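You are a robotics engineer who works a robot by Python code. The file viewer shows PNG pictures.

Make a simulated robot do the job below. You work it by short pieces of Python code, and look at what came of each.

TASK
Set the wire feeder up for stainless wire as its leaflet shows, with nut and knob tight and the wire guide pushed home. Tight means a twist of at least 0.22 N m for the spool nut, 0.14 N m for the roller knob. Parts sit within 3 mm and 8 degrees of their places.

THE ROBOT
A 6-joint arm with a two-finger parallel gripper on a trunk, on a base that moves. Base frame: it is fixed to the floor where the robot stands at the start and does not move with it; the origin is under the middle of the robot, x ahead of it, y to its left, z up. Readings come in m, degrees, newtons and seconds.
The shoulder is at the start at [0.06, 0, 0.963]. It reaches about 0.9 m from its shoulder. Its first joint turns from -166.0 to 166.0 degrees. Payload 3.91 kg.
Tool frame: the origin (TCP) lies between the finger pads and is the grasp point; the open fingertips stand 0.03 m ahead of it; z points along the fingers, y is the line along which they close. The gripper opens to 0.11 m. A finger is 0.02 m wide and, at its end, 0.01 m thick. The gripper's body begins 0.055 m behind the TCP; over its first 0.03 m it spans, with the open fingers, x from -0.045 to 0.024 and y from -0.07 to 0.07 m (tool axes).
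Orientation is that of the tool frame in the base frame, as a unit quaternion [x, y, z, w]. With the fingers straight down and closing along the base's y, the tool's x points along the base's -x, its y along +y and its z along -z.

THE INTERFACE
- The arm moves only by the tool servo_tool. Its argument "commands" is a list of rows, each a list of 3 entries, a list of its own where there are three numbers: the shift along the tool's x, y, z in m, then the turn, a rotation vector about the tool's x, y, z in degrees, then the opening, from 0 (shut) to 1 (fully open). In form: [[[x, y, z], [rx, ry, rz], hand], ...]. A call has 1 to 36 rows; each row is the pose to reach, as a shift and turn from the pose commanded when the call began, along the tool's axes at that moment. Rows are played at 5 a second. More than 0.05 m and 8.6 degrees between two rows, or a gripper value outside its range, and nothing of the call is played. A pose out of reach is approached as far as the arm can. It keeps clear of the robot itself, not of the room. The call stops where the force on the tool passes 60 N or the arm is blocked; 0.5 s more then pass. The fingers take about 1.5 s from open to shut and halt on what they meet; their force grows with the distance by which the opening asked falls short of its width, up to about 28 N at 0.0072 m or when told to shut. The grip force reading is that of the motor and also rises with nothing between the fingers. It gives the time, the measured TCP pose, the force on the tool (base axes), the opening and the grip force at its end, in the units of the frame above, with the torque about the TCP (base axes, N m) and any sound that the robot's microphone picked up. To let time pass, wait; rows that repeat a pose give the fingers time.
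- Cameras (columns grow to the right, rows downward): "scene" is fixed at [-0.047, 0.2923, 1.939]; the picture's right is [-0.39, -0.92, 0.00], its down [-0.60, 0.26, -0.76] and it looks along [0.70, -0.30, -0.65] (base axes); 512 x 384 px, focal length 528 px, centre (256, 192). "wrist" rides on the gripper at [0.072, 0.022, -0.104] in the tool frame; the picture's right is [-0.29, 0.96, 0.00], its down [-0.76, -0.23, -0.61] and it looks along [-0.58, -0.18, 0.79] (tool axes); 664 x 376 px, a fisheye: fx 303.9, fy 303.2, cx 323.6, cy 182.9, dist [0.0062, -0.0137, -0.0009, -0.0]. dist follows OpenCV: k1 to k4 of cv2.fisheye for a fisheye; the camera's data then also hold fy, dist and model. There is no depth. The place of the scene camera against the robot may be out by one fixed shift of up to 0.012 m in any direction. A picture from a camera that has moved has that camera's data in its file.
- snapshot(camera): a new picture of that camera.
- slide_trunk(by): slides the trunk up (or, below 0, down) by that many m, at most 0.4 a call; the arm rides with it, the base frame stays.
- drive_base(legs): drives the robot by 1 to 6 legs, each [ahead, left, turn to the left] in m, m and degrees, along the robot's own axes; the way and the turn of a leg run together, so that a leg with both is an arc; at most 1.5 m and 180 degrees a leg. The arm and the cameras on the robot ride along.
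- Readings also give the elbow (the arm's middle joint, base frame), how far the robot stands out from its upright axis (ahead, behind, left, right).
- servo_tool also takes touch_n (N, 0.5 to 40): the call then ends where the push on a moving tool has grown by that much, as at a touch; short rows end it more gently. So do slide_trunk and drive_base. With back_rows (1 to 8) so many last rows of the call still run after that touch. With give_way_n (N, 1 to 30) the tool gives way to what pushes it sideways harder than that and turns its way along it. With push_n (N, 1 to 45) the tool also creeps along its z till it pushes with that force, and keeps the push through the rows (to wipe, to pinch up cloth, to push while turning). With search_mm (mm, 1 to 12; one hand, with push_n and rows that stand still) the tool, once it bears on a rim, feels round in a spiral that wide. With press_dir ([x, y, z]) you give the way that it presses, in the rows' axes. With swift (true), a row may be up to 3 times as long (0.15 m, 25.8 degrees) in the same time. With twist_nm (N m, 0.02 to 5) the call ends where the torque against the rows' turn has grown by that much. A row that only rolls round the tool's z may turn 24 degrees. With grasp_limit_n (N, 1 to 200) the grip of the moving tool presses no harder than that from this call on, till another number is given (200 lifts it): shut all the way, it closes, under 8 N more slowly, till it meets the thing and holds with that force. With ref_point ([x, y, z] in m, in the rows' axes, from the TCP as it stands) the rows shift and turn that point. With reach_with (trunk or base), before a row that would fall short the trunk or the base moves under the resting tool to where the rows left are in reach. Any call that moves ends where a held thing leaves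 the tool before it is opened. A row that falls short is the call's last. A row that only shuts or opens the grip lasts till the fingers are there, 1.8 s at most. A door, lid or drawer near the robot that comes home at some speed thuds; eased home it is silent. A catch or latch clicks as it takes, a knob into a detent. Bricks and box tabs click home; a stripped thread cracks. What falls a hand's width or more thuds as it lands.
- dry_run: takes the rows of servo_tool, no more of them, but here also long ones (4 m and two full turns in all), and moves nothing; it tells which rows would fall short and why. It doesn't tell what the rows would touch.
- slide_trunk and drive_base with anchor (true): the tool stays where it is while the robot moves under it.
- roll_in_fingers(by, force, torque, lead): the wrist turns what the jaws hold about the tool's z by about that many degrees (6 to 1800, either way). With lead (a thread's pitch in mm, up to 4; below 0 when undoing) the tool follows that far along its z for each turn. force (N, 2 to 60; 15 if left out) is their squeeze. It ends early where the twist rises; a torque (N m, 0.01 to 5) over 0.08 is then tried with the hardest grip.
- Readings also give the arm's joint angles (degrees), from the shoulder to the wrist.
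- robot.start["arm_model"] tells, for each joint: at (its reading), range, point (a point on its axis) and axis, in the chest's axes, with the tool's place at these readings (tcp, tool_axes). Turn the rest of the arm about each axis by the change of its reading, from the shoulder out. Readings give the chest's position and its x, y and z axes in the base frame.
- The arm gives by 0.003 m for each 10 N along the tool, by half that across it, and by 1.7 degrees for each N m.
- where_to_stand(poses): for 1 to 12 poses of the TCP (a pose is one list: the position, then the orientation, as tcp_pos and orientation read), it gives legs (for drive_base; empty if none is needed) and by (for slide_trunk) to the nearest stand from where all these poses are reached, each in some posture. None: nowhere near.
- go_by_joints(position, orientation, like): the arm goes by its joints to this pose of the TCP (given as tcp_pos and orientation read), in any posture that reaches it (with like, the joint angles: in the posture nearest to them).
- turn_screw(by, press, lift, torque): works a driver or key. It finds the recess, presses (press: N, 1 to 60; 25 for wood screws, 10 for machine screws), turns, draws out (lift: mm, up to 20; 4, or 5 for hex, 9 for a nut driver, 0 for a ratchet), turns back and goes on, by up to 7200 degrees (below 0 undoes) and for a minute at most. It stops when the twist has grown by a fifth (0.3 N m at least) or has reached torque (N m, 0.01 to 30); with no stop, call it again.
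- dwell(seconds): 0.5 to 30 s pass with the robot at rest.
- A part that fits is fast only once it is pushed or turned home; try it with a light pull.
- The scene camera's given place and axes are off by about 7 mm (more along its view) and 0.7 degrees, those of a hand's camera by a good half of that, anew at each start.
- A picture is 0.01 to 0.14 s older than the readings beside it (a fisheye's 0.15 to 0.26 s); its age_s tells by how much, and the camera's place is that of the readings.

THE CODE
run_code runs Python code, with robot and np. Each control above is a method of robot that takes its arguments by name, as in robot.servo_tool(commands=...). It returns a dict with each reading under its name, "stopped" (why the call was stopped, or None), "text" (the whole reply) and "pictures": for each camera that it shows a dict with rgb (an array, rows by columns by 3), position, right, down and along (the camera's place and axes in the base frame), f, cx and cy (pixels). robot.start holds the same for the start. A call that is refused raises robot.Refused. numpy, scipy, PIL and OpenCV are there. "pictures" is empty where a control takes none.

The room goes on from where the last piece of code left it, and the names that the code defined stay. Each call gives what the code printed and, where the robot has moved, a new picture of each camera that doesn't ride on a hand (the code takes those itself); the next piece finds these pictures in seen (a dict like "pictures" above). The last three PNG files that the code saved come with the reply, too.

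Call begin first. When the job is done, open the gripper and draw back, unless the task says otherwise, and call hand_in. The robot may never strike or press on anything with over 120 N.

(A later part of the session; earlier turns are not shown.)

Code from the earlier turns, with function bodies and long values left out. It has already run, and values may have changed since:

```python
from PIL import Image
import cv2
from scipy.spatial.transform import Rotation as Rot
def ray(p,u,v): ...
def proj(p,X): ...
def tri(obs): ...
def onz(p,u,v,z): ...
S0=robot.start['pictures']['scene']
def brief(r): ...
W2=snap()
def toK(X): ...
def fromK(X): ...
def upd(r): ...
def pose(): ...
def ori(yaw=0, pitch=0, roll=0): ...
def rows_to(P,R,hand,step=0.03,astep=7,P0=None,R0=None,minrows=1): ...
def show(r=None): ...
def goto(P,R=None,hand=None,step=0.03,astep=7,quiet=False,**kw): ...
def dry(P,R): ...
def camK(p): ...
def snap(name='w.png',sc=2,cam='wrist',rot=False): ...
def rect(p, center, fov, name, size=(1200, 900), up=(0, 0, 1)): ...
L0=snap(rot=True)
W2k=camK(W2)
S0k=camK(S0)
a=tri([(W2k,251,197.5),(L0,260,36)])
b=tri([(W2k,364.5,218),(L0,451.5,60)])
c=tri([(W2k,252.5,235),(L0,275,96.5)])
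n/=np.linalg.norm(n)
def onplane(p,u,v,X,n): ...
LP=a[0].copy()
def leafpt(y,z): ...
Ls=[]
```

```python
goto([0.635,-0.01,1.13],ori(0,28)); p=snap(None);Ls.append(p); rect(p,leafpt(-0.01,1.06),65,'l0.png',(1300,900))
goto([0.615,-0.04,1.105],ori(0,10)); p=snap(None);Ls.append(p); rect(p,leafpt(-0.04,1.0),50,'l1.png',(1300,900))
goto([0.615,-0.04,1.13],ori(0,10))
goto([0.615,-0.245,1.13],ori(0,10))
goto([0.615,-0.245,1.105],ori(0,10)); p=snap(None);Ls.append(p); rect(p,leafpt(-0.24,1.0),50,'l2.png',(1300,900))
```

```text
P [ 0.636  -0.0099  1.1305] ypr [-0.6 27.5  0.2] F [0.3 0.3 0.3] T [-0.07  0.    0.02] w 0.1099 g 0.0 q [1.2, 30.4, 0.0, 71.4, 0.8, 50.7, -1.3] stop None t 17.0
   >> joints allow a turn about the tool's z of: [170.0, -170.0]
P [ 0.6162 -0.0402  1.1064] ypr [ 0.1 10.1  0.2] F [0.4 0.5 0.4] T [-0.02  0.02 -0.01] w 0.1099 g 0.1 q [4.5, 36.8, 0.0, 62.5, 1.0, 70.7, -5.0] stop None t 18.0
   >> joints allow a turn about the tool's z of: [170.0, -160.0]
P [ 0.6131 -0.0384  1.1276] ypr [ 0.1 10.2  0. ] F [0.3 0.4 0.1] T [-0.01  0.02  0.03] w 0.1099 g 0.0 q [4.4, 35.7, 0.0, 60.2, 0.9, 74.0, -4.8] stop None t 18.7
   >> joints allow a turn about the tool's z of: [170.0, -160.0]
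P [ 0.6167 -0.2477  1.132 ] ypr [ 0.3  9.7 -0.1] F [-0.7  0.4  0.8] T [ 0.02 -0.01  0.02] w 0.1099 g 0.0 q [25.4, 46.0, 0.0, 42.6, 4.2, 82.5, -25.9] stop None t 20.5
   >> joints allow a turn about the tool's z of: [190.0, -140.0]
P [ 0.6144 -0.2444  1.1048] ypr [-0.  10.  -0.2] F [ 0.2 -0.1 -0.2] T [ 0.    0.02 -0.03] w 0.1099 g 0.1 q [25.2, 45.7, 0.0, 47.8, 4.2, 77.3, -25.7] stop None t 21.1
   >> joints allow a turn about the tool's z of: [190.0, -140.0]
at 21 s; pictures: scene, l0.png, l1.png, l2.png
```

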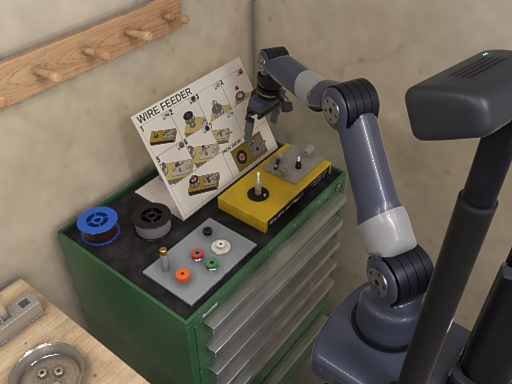

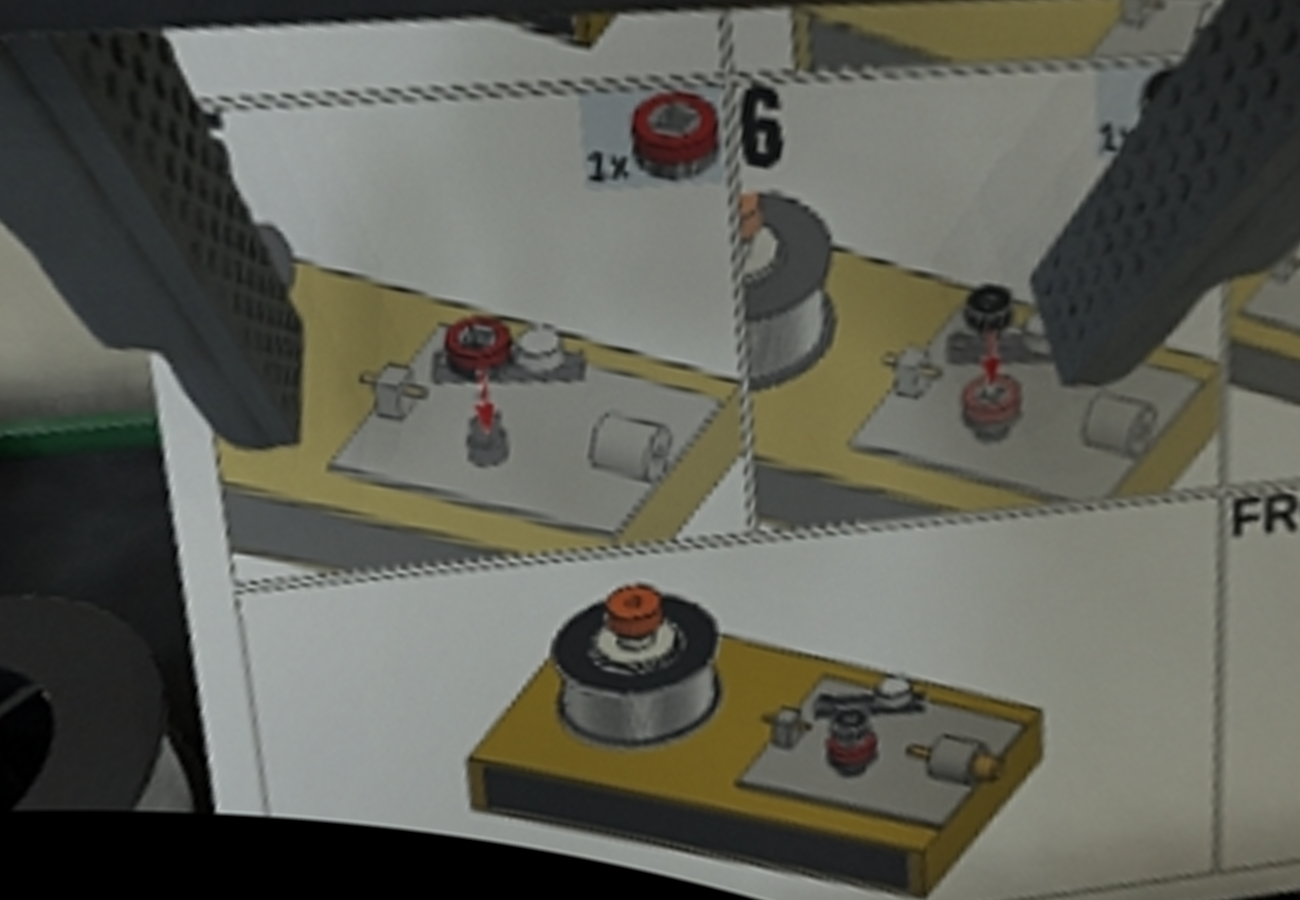

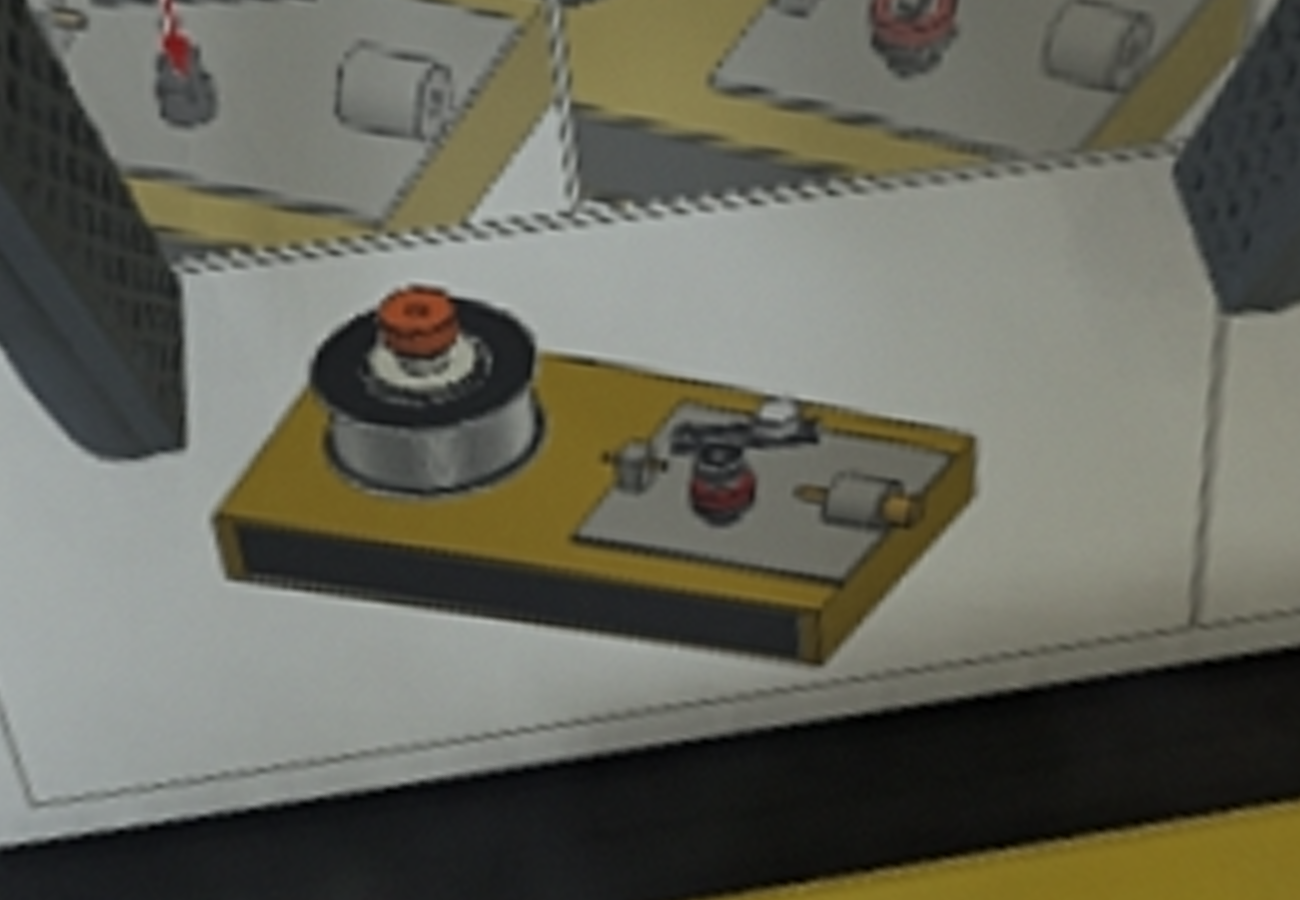

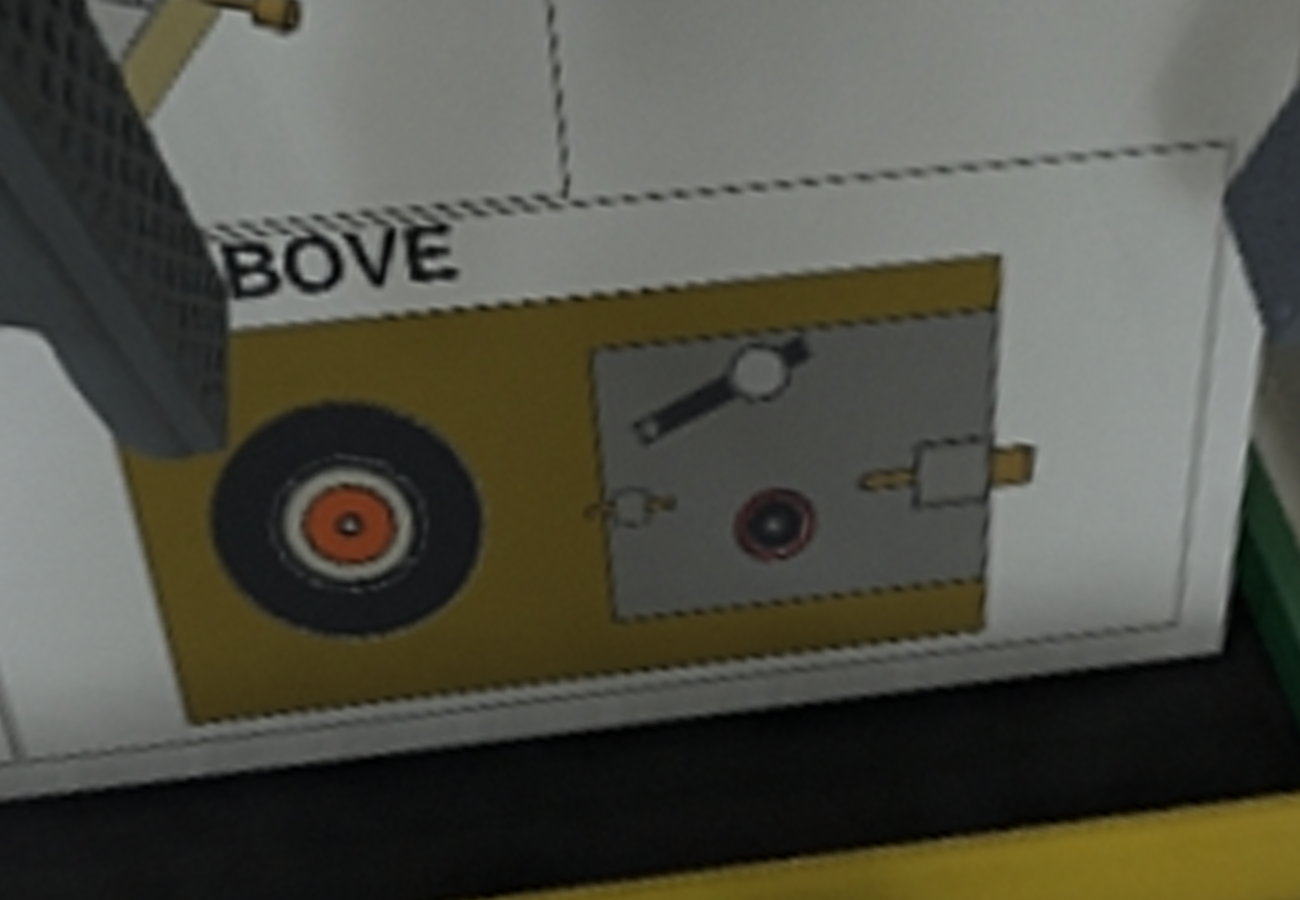

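```python
def ortho(p,c,half,z,name=None,n=1000):
    # top view at height z: up = +x, left = +y
    s=2*half/n
    jj,ii=np.meshgrid(np.arange(n)-n/2,np.arange(n)-n/2)
    X=np.stack([c[0]-ii*s,c[1]-jj*s,np.full(ii.shape,z)],-1)
    m=proj(p,X).astype(np.float32)
    im=cv2.remap(p['rgb'],m[...,0],m[...,1],cv2.INTER_CUBIC)
    if name: Image.fromarray(im).save(name)
    return im
V=[]
goto([0.53,-0.27,1.13],ori(0,0)); V.append(snap('a.png',rot=True))
goto([0.53,-0.10,1.14],ori(0,0)); V.append(snap('b.png',rot=True))
goto([0.48,0.19,1.12],ori(0,0)); V.append(snap('c.png',rot=True))
```

```text
P [ 0.5303 -0.2687  1.1307] ypr [-0.  -0.1  0.1] F [-0.4 -0.   0.6] T [-0.02  0.    0.  ] w 0.1099 g 0.1 q [29.9, 39.3, 0.0, 53.5, 0.2, 87.1, -29.9] stop None t 22.3
   >> joints allow a turn about the tool's z of: [200.0, -140.0]
P [ 0.5282 -0.1005  1.1372] ypr [-0.2  0.2 -0.2] F [-0.1 -0.3 -0.5] T [ 0.01 -0.03  0.  ] w 0.1099 g 0.1 q [12.0, 29.1, 0.0, 68.1, -0.2, 82.7, -11.9] stop None t 23.9
   >> joints allow a turn about the tool's z of: [180.0, -160.0]
P [0.4821 0.1918 1.1215] ypr [-0.2  0.1 -0. ] F [-0.9 -0.3  0.6] T [ 0.01 -0.   -0.04] w 0.1099 g 0.0 q [-24.3, 26.9, 0.0, 74.0, -0.1, 79.0, 24.3] stop None t 27.0
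   >> joints allow a turn about the tool's z of: [140.0, -190.0]
at 27 s; pictures: scene, a.png, b.png, c.png
```

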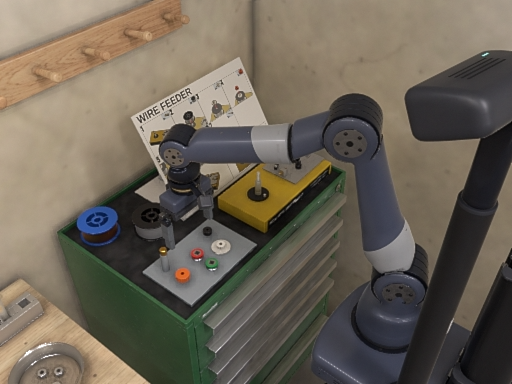

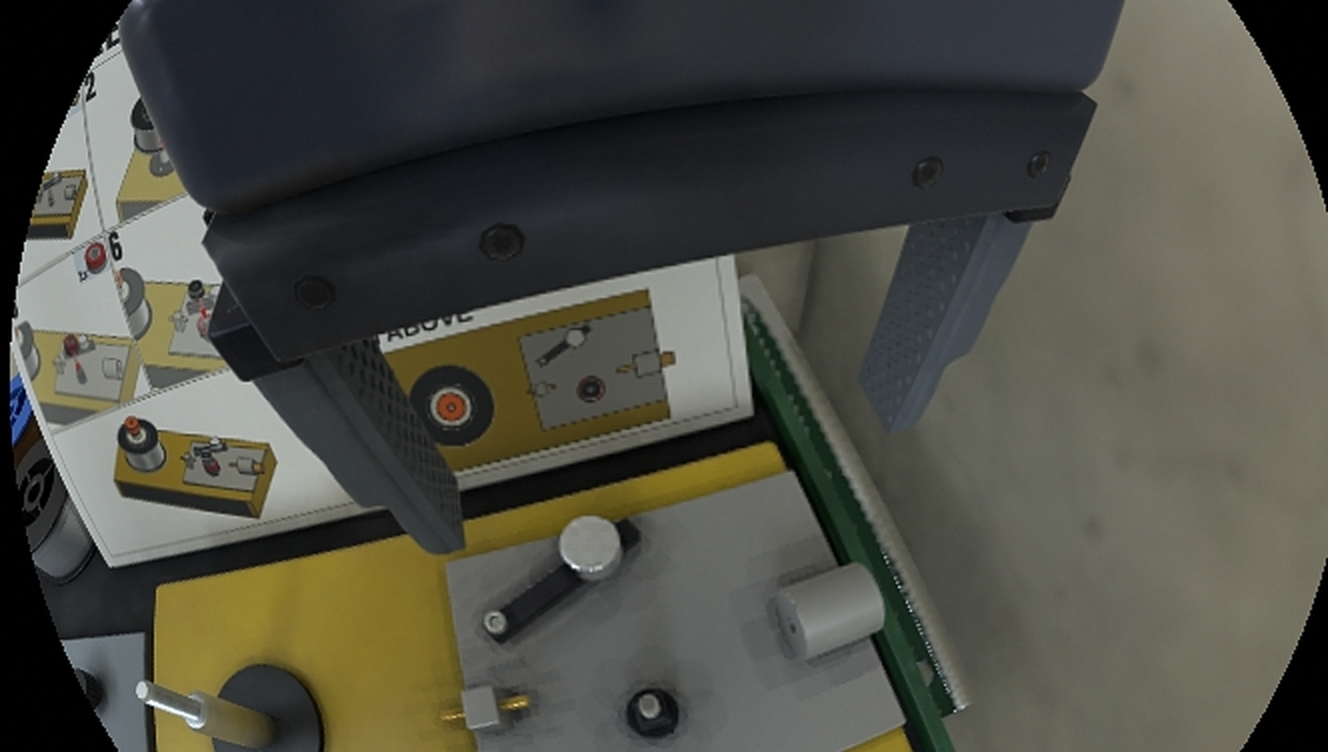

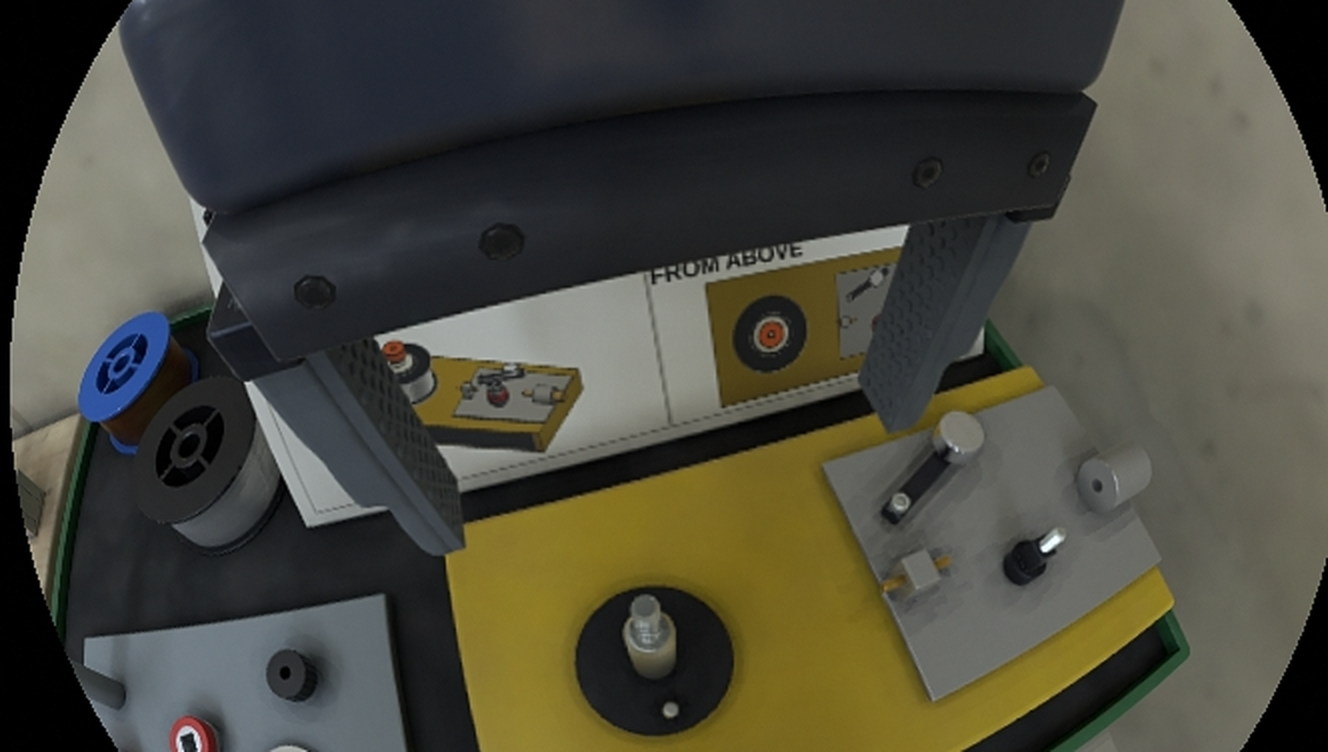

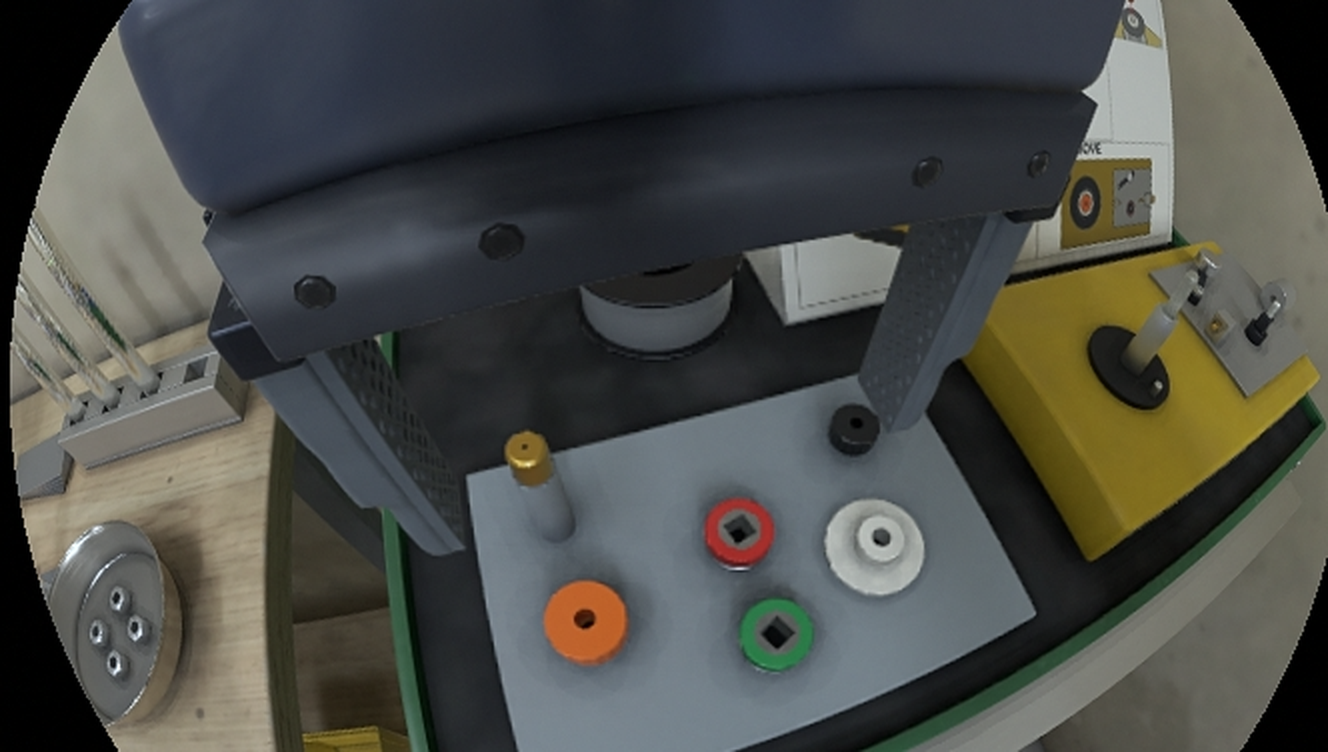

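```python
C=[V[2]]
for yaw,P in [(-90,[0.47,0.17,1.11]),(-45,[0.48,0.17,1.15]),(60,[0.47,0.17,1.11]),(120,[0.47,0.17,1.12]),(175,[0.47,0.17,1.11])]:
    goto(P,ori(yaw,0),astep=8); robot.dwell(seconds=0.5); C.append(snap(None))
im=Image.new('RGB',(664*2,376*3))
for i,p in enumerate(C): im.paste(Image.fromarray(p['rgb']),((i%2)*664,(i//2)*376))
im.save('m.png')
for p in C: print(p['R'].T@(p['position']-p['P']), p['R'].T@p['right'],p['R'].T@p['along'])
```

```text
P [0.4685 0.1687 1.1114] ypr [-90.    0.    0.2] F [ 0.4  0.3 -0.1] T [-0.01 -0.   -0.01] w 0.1099 g 0.0 q [-22.2, 24.3, 0.0, 79.5, 0.0, 76.0, 112.2] stop None t 29.8
   >> joints allow a turn about the tool's z of: [60.0, -280.0]
P [0.482  0.1696 1.1493] ypr [-44.6  -0.2  -0.3] F [ 0.2 -0.1 -0.1] T [ 0.02 -0.03 -0.02] w 0.1099 g 0.0 q [-21.7, 24.7, 0.0, 72.2, 0.1, 83.3, 66.2] stop None t 31.9
   >> joints allow a turn about the tool's z of: [100.0, -230.0]
P [0.4688 0.1688 1.1097] ypr [59.8  0.4 -0.2] F [-0.5  0.1 -0.5] T [-0.03 -0.02 -0.01] w 0.1099 g 0.0 q [-22.4, 24.4, 0.0, 79.8, -0.1, 75.5, -37.4] stop None t 35.6
   >> joints allow a turn about the tool's z of: [210.0, -130.0]
P [0.4697 0.171  1.12  ] ypr [120.    0.    0.4] F [-0.4 -0.5  0.5] T [-0.04  0.    0.03] w 0.1099 g 0.1 q [-22.5, 24.5, 0.0, 77.7, 0.0, 78.1, -97.7] stop None t 38.2
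   >> joints allow a turn about the tool's z of: [270.0, -70.0]
P [0.4715 0.17   1.1109] ypr [174.8  -0.   -0.2] F [-0.  -0.9  0.3] T [-0.    0.01 -0.03] w 0.1099 g 0.1 q [-22.2, 24.7, 0.0, 79.1, 0.2, 76.0, -152.8] stop None t 40.5
   >> joints allow a turn about the tool's z of: [320.0, -20.0]
[ 0.07    0.0201 -0.1038] [-0.2919  0.9564  0.0029] [-0.5807 -0.1796  0.7941]
[ 0.0705  0.0238 -0.1017] [-0.2863  0.9582  0.0006] [-0.5831 -0.1748  0.7934]
[ 0.0704  0.0231 -0.1025] [-0.2922  0.9563  0.0007] [-0.5813 -0.1782  0.7939]
[ 0.0709  0.0204 -0.1036] [-0.294   0.9558  0.    ] [-0.5787 -0.178   0.7959]
[ 0.0739  0.0212 -0.1031] [-0.2931  0.956  -0.001 ] [-0.5816 -0.1774  0.794 ]
[ 0.0723  0.0232 -0.1008] [-0.2885  0.9574 -0.0019] [-0.5828 -0.1741  0.7937]
at 41 s; pictures: scene, m.png
```

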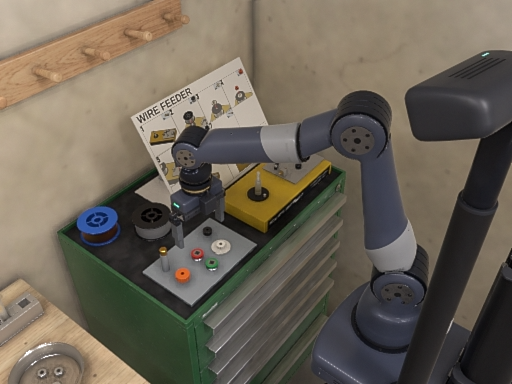

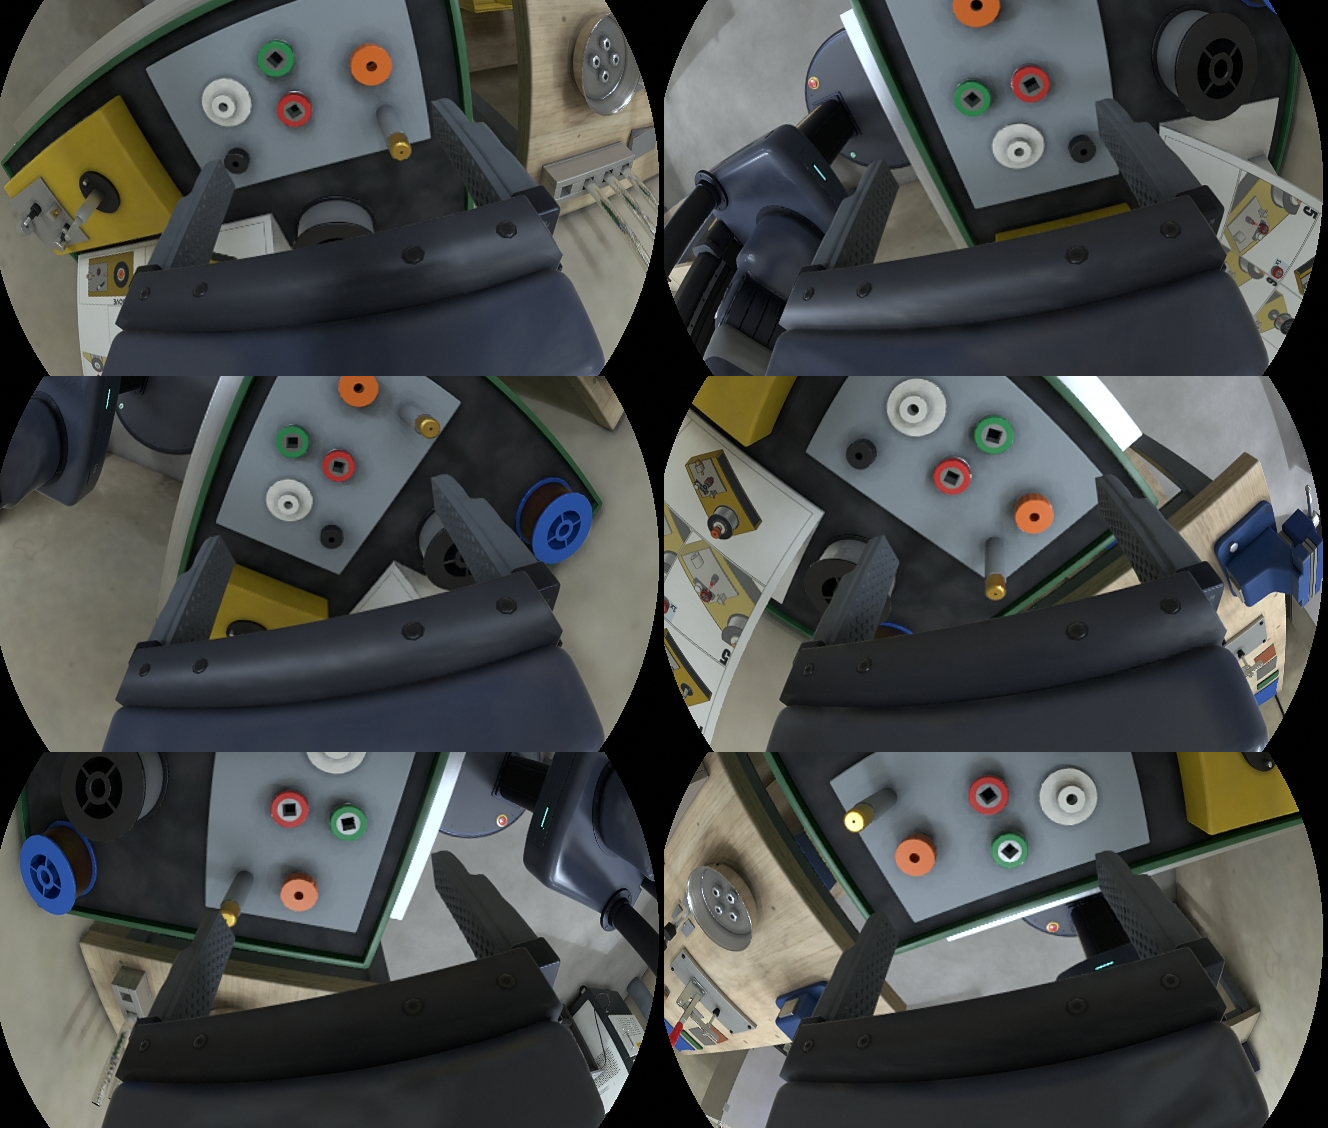

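```python
rr=robot.snapshot(camera='wrist');print(rr['text']);print(rr.keys())
for i in range(3):
    upd(robot.dwell(seconds=0.5));show()
    p=snap(None);print(p['position'],p['R'].T@(p['position']-p['P']), p['R'].T@p['right'],p['R'].T@p['along'])
r=upd(robot.servo_tool(commands=[[[0,0,0],[0,0,0],1]]*2));show()
p=snap(None);print(p['position'],p['R'].T@(p['position']-p['P']), p['R'].T@p['right'],p['R'].T@p['along'])
```

```text
taken
dict_keys(['stopped', 'text', 'taken', 'pictures'])
P [0.4713 0.1694 1.1097] ypr [174.9  -0.   -0.1] F [ 0.2 -1.1 -0.4] T [0. 0. 0.] w 0.1099 g 0.0 q [-22.2, 24.8, 0.0, 79.2, 0.1, 76.0, -152.8] stop None t 41.5
   >> mean force: [0.25, -0.34, -0.1]
[0.5412 0.1398 1.2117] [ 0.0723  0.0231 -0.102 ] [-0.2912  0.9567  0.    ] [-0.582  -0.1773  0.7935]
P [0.4712 0.1695 1.1097] ypr [174.9  -0.   -0.1] F [0.1 0.4 0. ] T [ 0.    0.01 -0.03] w 0.1099 g 0.0 q [-22.2, 24.8, 0.0, 79.2, 0.1, 76.0, -152.7] stop None t 42.0
   >> mean force: [0.16, -0.32, 0.26]
[0.5412 0.1398 1.2117] [ 0.0724  0.0232 -0.102 ] [-0.2912  0.9567  0.0001] [-0.582  -0.1773  0.7936]
P [0.4713 0.1694 1.1097] ypr [174.9  -0.   -0.1] F [ 0.5 -1.  -0.9] T [-0.02  0.01 -0.02] w 0.1099 g 0.0 q [-22.2, 24.8, 0.0, 79.2, 0.1, 76.0, -152.7] stop None t 42.5
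   >> mean force: [0.31, 0.13, -0.36]
[0.5412 0.1398 1.2117] [ 0.0723  0.0231 -0.102 ] [-0.2912  0.9567  0.0001] [-0.582  -0.1773  0.7936]
P [0.4713 0.1694 1.1097] ypr [174.9  -0.   -0.1] F [-0.3  0.1  0.5] T [-0.05 -0.03  0.  ] w 0.1099 g 0.0 q [-22.2, 24.8, 0.0, 79.2, 0.1, 76.0, -152.8] stop None t 43.0
   >> mean force: [0.21, 0.06, 0.24] | joints allow a turn about the tool's z of: [320.0, -20.0]
[0.5412 0.1398 1.2117] [ 0.0723  0.0231 -0.102 ] [-0.2912  0.9567  0.0001] [-0.582  -0.1773  0.7936]
at 43 s; pictures: scene
```

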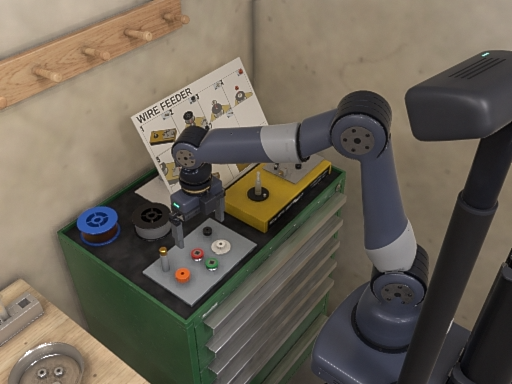

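```python
from scipy import ndimage as ndi
from scipy.optimize import least_squares
init={ 'orange':[(371,66),(976-664,6),(358,388-376),(1034-664,517-376),(298,895-752),(914-664,858-752)],
 'red':[(294,110),(1030-664,84),(339,467-376),(952-664,477-376),(289,809-752),(988-664,796-752)],
 'green':[(275,59),(972-664,99),(292,442-376),(994-664,436-376),(348,823-752),(1009-664,851-752)],
 'white':[(223,107),(1019-664,152),(288,505-376),(913-664,409-376),None,(1071-664,799-752)],
 'guide':[(401,152),None,(431,429-376),(996-664,592-376),None,(854-664,821-752)],
 'black':[(235,164),(1084-664,152),(331,540-376),(858-664,454-376),None,None]}
def blob(p,uv,kind,rad):
    U=8;u,v=uv
    m=np.meshgrid(np.arange(-rad*U,rad*U+1)/U+u,np.arange(-rad*U,rad*U+1)/U+v)
    im=cv2.remap(p['rgb'],m[0].astype(np.float32),m[1].astype(np.float32),cv2.INTER_CUBIC,borderMode=cv2.BORDER_REPLICATE).astype(float)
    c=rad*U
    if kind=='red': f=im[...,0]-im[...,1]
    elif kind=='green': f=im[...,1]-im[...,0]
    else: f=im.mean(-1)
    f=ndi.gaussian_filter(f,3)
    lo=f[c-2*U:c+2*U,c-2*U:c+2*U].min() if kind not in('red','green') else 0
    hi=np.percentile(f,70) 
    mk=f<(lo+hi)/2
    lab,nl=ndi.label(mk)
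    w=f[c-2*U:c+2*U,c-2*U:c+2*U]; ij=np.unravel_index(w.argmin(),w.shape)
    l=lab[c-2*U+ij[0],c-2*U+ij[1]]
    mk=ndi.binary_fill_holes(lab==l)
    im2=im.copy();im2[mk^ndi.binary_erosion(mk,iterations=1)]=[255,255,0]
    return (m[0][mk].mean(),m[1][mk].mean()),cv2.resize(im2.astype(np.uint8),(160,160))
obs=[];tiles=np.zeros((160*6,160*6,3),np.uint8)
for a_,(k,l) in enumerate(init.items()):
    for i,uv in enumerate(l):
        if uv is None: continue
        c_,t=blob(C[i],uv,k,dict(orange=10,red=15,green=15,white=9,guide=4,black=7)[k]);tiles[a_*160:a_*160+160,i*160:i*160+160]=t
        obs.append((k,i,c_))
Image.fromarray(tiles).save('t.png')
for k in init: print(k,tri([(C[i],*c_) for kk,i,c_ in obs if kk==k]))
```

```text
orange (array([0.4806, 0.2279, 0.997 ]), [array([-0.3, -1.7]), array([-0.6,  0.8]), array([-2. ,  0.2]), array([-1.2,  0.4]), array([-1.5,  0. ]), array([-2.1, -0.1])])
red (array([0.502 , 0.1573, 0.9918]), [array([-0.3, -1.4]), array([-0.4,  0.2]), array([-2.1,  0.2]), array([-1.3,  0.7]), array([-1.8,  0.4]), array([-1.7, -0.4])])
green (array([0.4551, 0.1583, 0.9915]), [array([-0.4, -1.3]), array([-0.5,  0.1]), array([-2.1,  0.3]), array([-1.5,  0.7]), array([-1.8,  0.1]), array([-1.3, -0.2])])
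white (array([0.4788, 0.1005, 0.991 ]), [array([ 0.1, -0.9]), array([-0.1,  0. ]), array([-1.6,  0.1]), array([-1.7,  1.4]), array([-1.2, -0.6])])
guide (array([0.532 , 0.2316, 1.0456]), [array([-0.1, -1.6]), array([-2.3,  0.5]), array([-1.2,  0.4]), array([-3.5,  0.1])])
black (array([0.5341, 0.0878, 0.9952]), [array([ 0.6, -1. ]), array([ 0.3, -0.2]), array([-1.2, -0.1]), array([-1.5,  1.4])])
at 43 s; pictures: t.png
```

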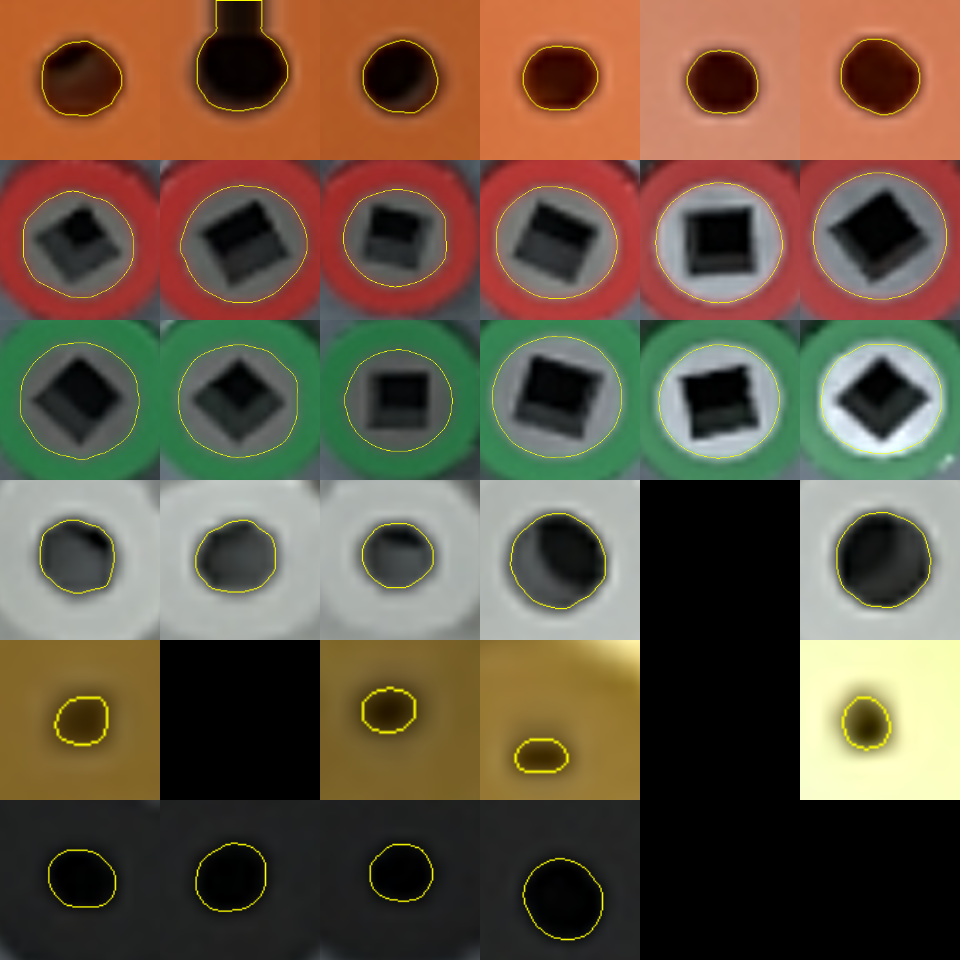

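```python
obs=[o for o in obs if not(o[0]=='orange' and o[1]==1)]
def corr(p,x):
    B=np.stack([p['right'],p['down'],p['along']],1)
    U_,_,Vt=np.linalg.svd(B);B=U_@Vt
    q=dict(p);q['position']=p['position']+B@x[:3]
    B2=B@Rot.from_rotvec(x[3:6]).as_matrix()
    q['right'],q['down'],q['along']=B2.T
    return q
names=list(init)
X0=np.array([tri([(C[i],*c_) for kk,i,c_ in obs if kk==k])[0] for k in names])
def res(x,pv=False):
    Xs=x[6:6+18].reshape(6,3)
    cs=[corr(p,x[:6]) for p in C]
    out=[x[:3]/0.003*0.2,x[3:6]/0.006*0.2]
    if pv:
        dv=x[24:].reshape(-1,6)
        cs=[corr(p,d) for p,d in zip(cs,dv)]
        out+= [(dv[:,:3]/0.0004*0.2).ravel(),(dv[:,3:]/0.001*0.2).ravel()]
    return np.concatenate([proj(cs[i],Xs[names.index(k)])-c_ for k,i,c_ in obs]+out)
s=least_squares(res,np.r_[np.zeros(6),X0.ravel()],x_scale=0.001)
print(s.x[:6],s.x[6:].reshape(6,3));print(np.round(s.fun[:2*len(obs)].reshape(-1,2),2).T)
s=least_squares(res,np.r_[s.x,np.zeros(36)],args=(True,),x_scale=0.001)
print(s.x[:6],s.x[6:24].reshape(6,3),s.x[24:].reshape(6,6));print(np.round(s.fun[:2*len(obs)].reshape(-1,2),2).T)
cov=np.linalg.inv(s.jac.T@s.jac)*0.04;print(np.sqrt(np.diag(cov))[:24])
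```

```text
[ 0.0026 -0.0044  0.0056 -0.0026 -0.0287  0.0348] [[0.4831 0.227  0.9915]
 [0.5011 0.1559 0.986 ]
 [0.4546 0.1591 0.9857]
 [0.4753 0.1005 0.9851]
 [0.5345 0.2284 1.0391]
 [0.5294 0.0851 0.9897]]
[[ 0.55 -0.9   0.08 -0.2  -0.46  0.65  0.84 -1.21  0.3  -0.16  0.13  0.63  0.69 -1.09  0.26 -0.16  0.32  0.91  0.67 -0.96  0.1   0.78  0.41 -1.42
   0.11 -1.48  0.91  0.8  -1.02 -0.23]
 [-0.46  0.76  0.25 -0.2  -0.21 -0.74  0.22  0.32  0.33  0.18 -0.31 -0.51 -0.03  0.42  0.39  0.04 -0.19 -0.55  0.09 -0.04  0.55 -0.07 -0.71  1.17
  -0.2  -0.32 -0.78  0.45 -0.03  0.24]]
[-0.0011 -0.0001 -0.0002  0.007  -0.0004  0.0028] [[0.4807 0.2289 0.9914]
 [0.5024 0.1568 0.9855]
 [0.4544 0.158  0.9854]
 [0.4782 0.0986 0.9843]
 [0.533  0.2324 1.0414]
 [0.5343 0.0855 0.9893]] [[ 0.0007 -0.0009  0.0001  0.0012  0.0014 -0.0004]
 [ 0.0002  0.0001  0.     -0.0002  0.0002  0.0003]
 [-0.0007  0.0005  0.0005 -0.0006 -0.0014  0.0003]
 [ 0.      0.      0.0002 -0.0001 -0.0001 -0.0001]
 [-0.0002  0.0001  0.0001 -0.0002 -0.0002 -0.0001]
 [-0.0001  0.0002 -0.0008  0.0001 -0.      0.    ]]
[[-0.05  0.13 -0.09  0.03 -0.05  0.02  0.05 -0.05  0.02 -0.    0.07  0.03  0.02 -0.1  -0.01 -0.05  0.12  0.07  0.04 -0.09 -0.    0.07 -0.03 -0.12
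   0.11 -0.22  0.15 -0.08  0.05 -0.03]
 [-0.11  0.05 -0.01 -0.01  0.08 -0.03 -0.   -0.03  0.04  0.03 -0.03 -0.03 -0.05 -0.02  0.08  0.01  0.    0.03  0.01 -0.08  0.03 -0.   -0.11  0.2
  -0.04 -0.05  0.09  0.08 -0.03 -0.09]]
[0.0007 0.002  0.0025 0.0021 0.0038 0.0048 0.0004 0.0007 0.0042 0.0004 0.0003 0.0042 0.0003 0.0003 0.0042 0.0005 0.001  0.0043 0.0008 0.0009 0.0037
 0.001  0.0012 0.0042]
at 43 s; pictures: none, as the robot has not moved
```

```python
def settle():
    return upd(robot.dwell(seconds=0.5))
goto([0.47,0.17,1.12],ori(0,0),astep=8)
for (yaw,pit,rol),P in [((0,30,0),[0.46,0.17,1.10]),((0,-20,0),[0.50,0.17,1.10]),((0,0,28),[0.48,0.13,1.11]),((0,0,-28),[0.48,0.21,1.12]),((0,0,0),[0.485,0.15,1.07])]:
    goto(P,ori(yaw,pit,rol),astep=6); settle(); C.append(snap(None))
im=Image.new('RGB',(664*2,376*3))
Xs=s.x[6:24].reshape(6,3); HE=s.x[:6].copy()
for i,p in enumerate(C[6:]):
    a=p['rgb'].copy()
    for X in Xs: cv2.circle(a,tuple(np.round(proj(corr(p,HE),X)).astype(int)),1,(255,255,0),-1)
    im.paste(Image.fromarray(a),((i%2)*664,(i//2)*376))
im.save('m.png')
```

```text
P [0.4691 0.1719 1.1214] ypr [-0.2  0.  -0.4] F [ 0.8 -0.1  0. ] T [-0.01  0.02  0.01] w 0.1099 g 0.1 q [-22.6, 24.1, 0.0, 78.1, -0.2, 77.8, 22.7] stop None t 48.0
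   >> joints allow a turn about the tool's z of: [150.0, -190.0]
P [0.4608 0.1693 1.0988] ypr [ 0.  29.7  0.4] F [ 0.5 -0.1 -1.1] T [-0.01 -0.02  0.  ] w 0.1099 g 0.0 q [-28.9, 12.4, 0.0, 102.0, -20.9, 40.8, 41.7] stop None t 49.5
   >> joints allow a turn about the tool's z of: [130.0, -210.0]
P [0.5007 0.1697 1.1029] ypr [  0.1 -19.9  -0.1] F [ 0.1 -0.4 -0.2] T [-0.02 -0.02  0.01] w 0.1099 g 0.1 q [-18.5, 40.0, 0.0, 59.4, 6.2, 99.4, 18.3] stop None t 52.2
   >> joints allow a turn about the tool's z of: [150.0, -190.0]
P [0.4806 0.1298 1.1107] ypr [-0.2  0.  28.2] F [0.1 0.8 0. ] T [-0.02  0.03 -0.02] w 0.1099 g 0.1 q [-4.4, 22.9, 0.0, 86.2, 29.9, 71.0, -5.5] stop None t 54.8
   >> joints allow a turn about the tool's z of: [170.0, -160.0]
P [0.4801 0.2113 1.119 ] ypr [ -0.    0.3 -28. ] F [-0.  -0.2 -0.2] T [ 0.02 -0.    0.02] w 0.1099 g 0.0 q [-36.1, 36.7, 0.0, 63.8, -22.5, 96.1, 37.0] stop None t 57.8
   >> joints allow a turn about the tool's z of: [130.0, -200.0]
P [0.4858 0.1481 1.0704] ypr [0.3 0.3 0.1] F [ 0.4 -0.7 -0.4] T [0.02 0.01 0.01] w 0.1099 g 0.0 q [-19.1, 27.8, 0.0, 82.0, 0.0, 70.0, 18.8] stop None t 59.8
   >> joints allow a turn about the tool's z of: [150.0, -190.0]
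at 60 s; pictures: scene, m.png
```

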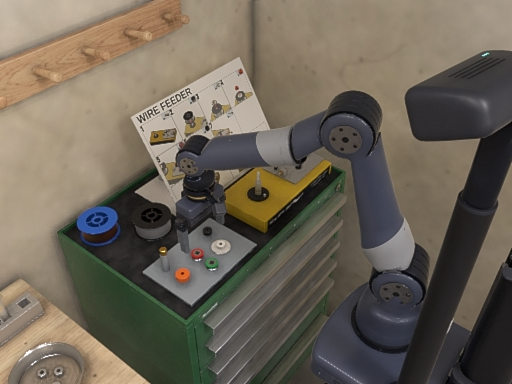

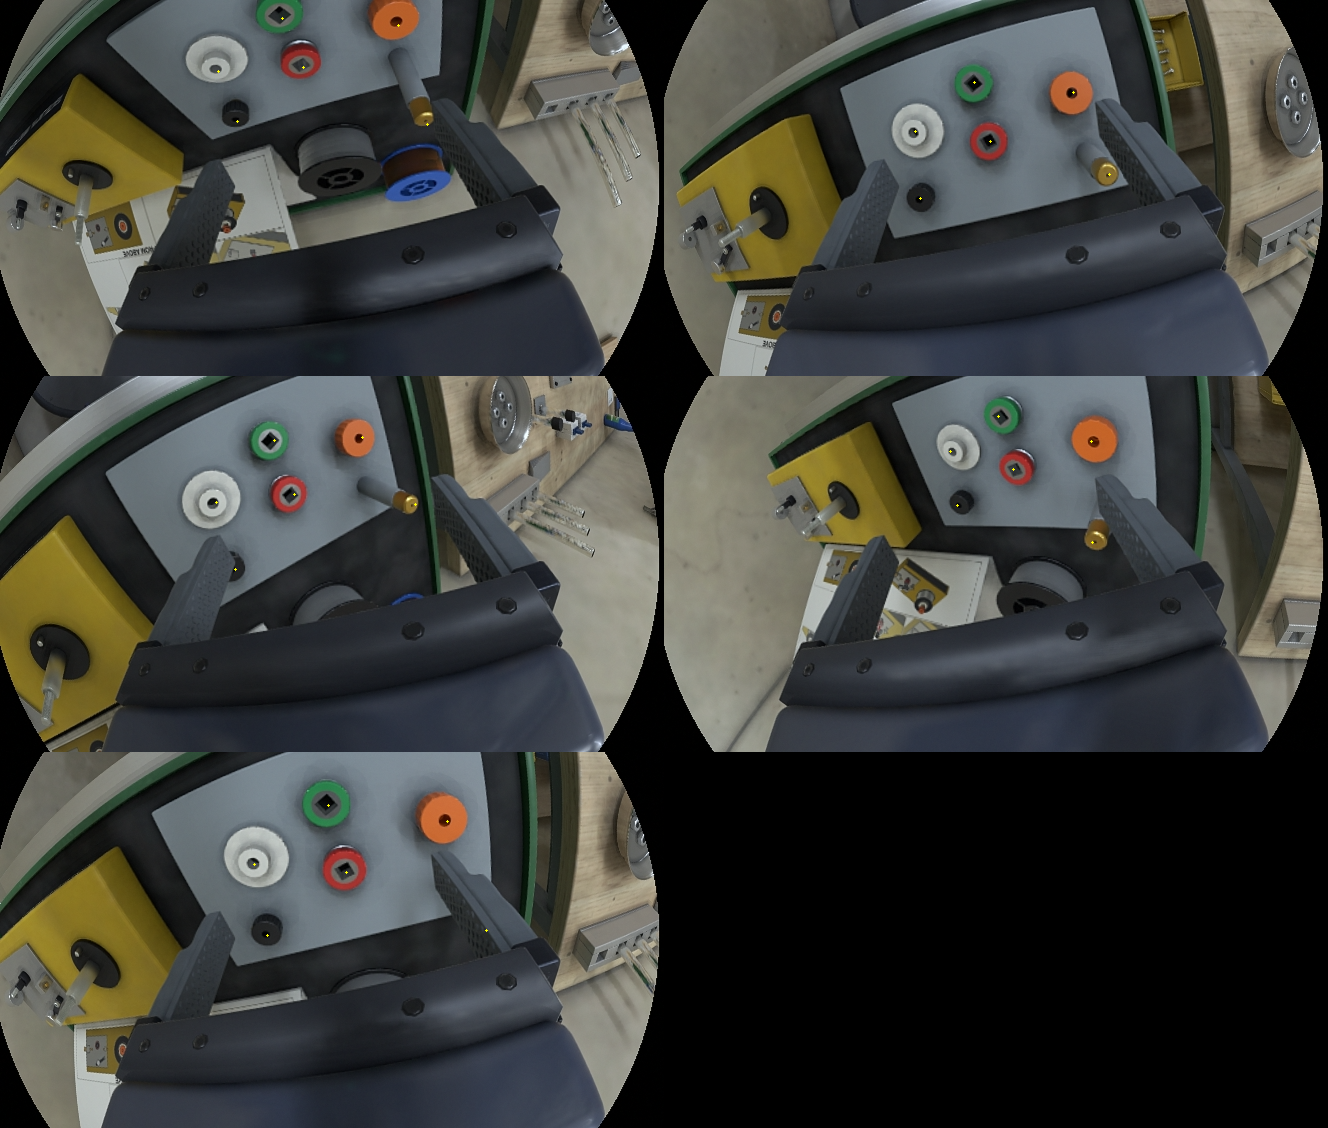

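```python
tiles=np.zeros((160*6,160*5,3),np.uint8)
obs=[o for o in obs if o[1]<6]
for i in range(6,11):
    for a_,k in enumerate(names):
        if (k=='guide' and i in (10,6)) or (k=='black' and i==8): continue
        uv=proj(corr(C[i],HE),Xs[a_]); rad=dict(orange=10,red=17,green=17,white=9,guide=4,black=7)[k]
        c_,t=blob(C[i],uv,k,rad); c_,t=blob(C[i],c_,k,rad)
        tiles[a_*160:a_*160+160,(i-6)*160:(i-6)*160+160]=t
        obs.append((k,i,c_))
Image.fromarray(tiles).save('t.png')
s=least_squares(res,np.r_[s.x[:24],np.zeros(6*len(C))],args=(True,),x_scale=0.001,loss='soft_l1',f_scale=0.4)
print(s.x[:6],s.x[6:24].reshape(6,3),s.x[24:].reshape(-1,6),sep='\n');print(np.round(s.fun[:2*len(obs)].reshape(-1,2),2).T)
cov=np.linalg.inv(s.jac.T@s.jac)*0.04;print(np.sqrt(np.diag(cov))[:24])
for p in C[6:]: print(p['R'].T@(p['position']-p['P']), p['R'].T@p['right'],p['R'].T@p['along'])
```

```text
[-0.0004 -0.0016  0.0009  0.0088 -0.0018  0.0029]
[[0.4806 0.2295 0.986 ]
 [0.5026 0.1562 0.9799]
 [0.4539 0.1575 0.9801]
 [0.478  0.0973 0.9792]
 [0.5337 0.2331 1.0369]
 [0.5349 0.0839 0.984 ]]
[[ 0.0004 -0.0012 -0.0001  0.0009  0.0011 -0.001 ]
 [-0.0002  0.0003  0.0001 -0.0005 -0.0004  0.0002]
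 [-0.0011  0.0007  0.0002 -0.0011 -0.0015 -0.0002]
 [-0.0003 -0.0004 -0.      0.0005 -0.0004 -0.0003]
 [-0.0002 -0.0002 -0.      0.0003 -0.0003 -0.0001]
 [-0.0001  0.0001 -0.0009  0.0002  0.      0.0002]
 [ 0.0004  0.0002 -0.0002 -0.0003 -0.0001  0.0007]
 [ 0.0007  0.0002  0.0005 -0.0004  0.001  -0.0001]
 [ 0.0002 -0.0001  0.0005  0.0001  0.0002  0.0001]
 [-0.0003 -0.0004 -0.0003  0.0013  0.      0.0004]
 [ 0.0001  0.0003  0.0001 -0.0006  0.0001  0.0001]]
[[-0.09  0.12 -0.12  0.02  0.05 -0.01 -0.02 -0.05 -0.01 -0.    0.07 -0.02  0.03 -0.09 -0.11 -0.06  0.14  0.05  0.05 -0.09 -0.02 -0.    0.07 -0.08
   0.16 -0.3   0.13 -0.11  0.04  0.05  0.09 -0.01  0.1  -0.05 -0.11 -0.05  0.04  0.    0.04 -0.01  0.1   0.22  0.2   0.1  -0.04 -7.25  0.05 -0.
  -0.04  0.03 -0.16  0.12 -0.03 -0.03  0.02  0.07 -0.01]
 [-0.14  0.04 -0.08 -0.01 -0.02 -0.07 -0.07 -0.03 -0.07 -0.02 -0.05 -0.01 -0.05  0.02  0.01 -0.01 -0.01  0.11  0.11  0.04  0.1   0.1  -0.1   0.02
   0.11 -0.03  0.09  0.08  0.04 -0.15  0.06  0.04 -0.02 -0.09  0.05  0.07 -0.01  0.06  0.03 -0.06 -0.03 -0.07  0.09 -0.07  0.12 -0.07 -0.11 -0.1
  -0.1  -0.07  0.24  0.03  0.01  0.06 -0.01 -0.09  0.1 ]]
[0.0005 0.0006 0.0013 0.0015 0.0023 0.0029 0.0003 0.0005 0.0007 0.0003 0.0002 0.0007 0.0002 0.0002 0.0007 0.0003 0.0005 0.0007 0.0005 0.0005 0.0006
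 0.0005 0.0007 0.0008]
[ 0.0727  0.0202 -0.1028] [-0.2876  0.9577 -0.0036] [-0.5838 -0.1724  0.7934]
[ 0.0703  0.0192 -0.1047] [-0.2914  0.9566 -0.0002] [-0.5826 -0.1774  0.7932]
[ 0.0706  0.0188 -0.1026] [-0.2896  0.9571 -0.0017] [-0.583  -0.175   0.7934]
[ 0.0701  0.021  -0.1026] [-0.29    0.9571  0.0021] [-0.5821 -0.1781  0.7933]
[ 0.0716  0.021  -0.1031] [-0.2911  0.9567  0.0038] [-0.5792 -0.1793  0.7953]
at 60 s; pictures: t.png
```

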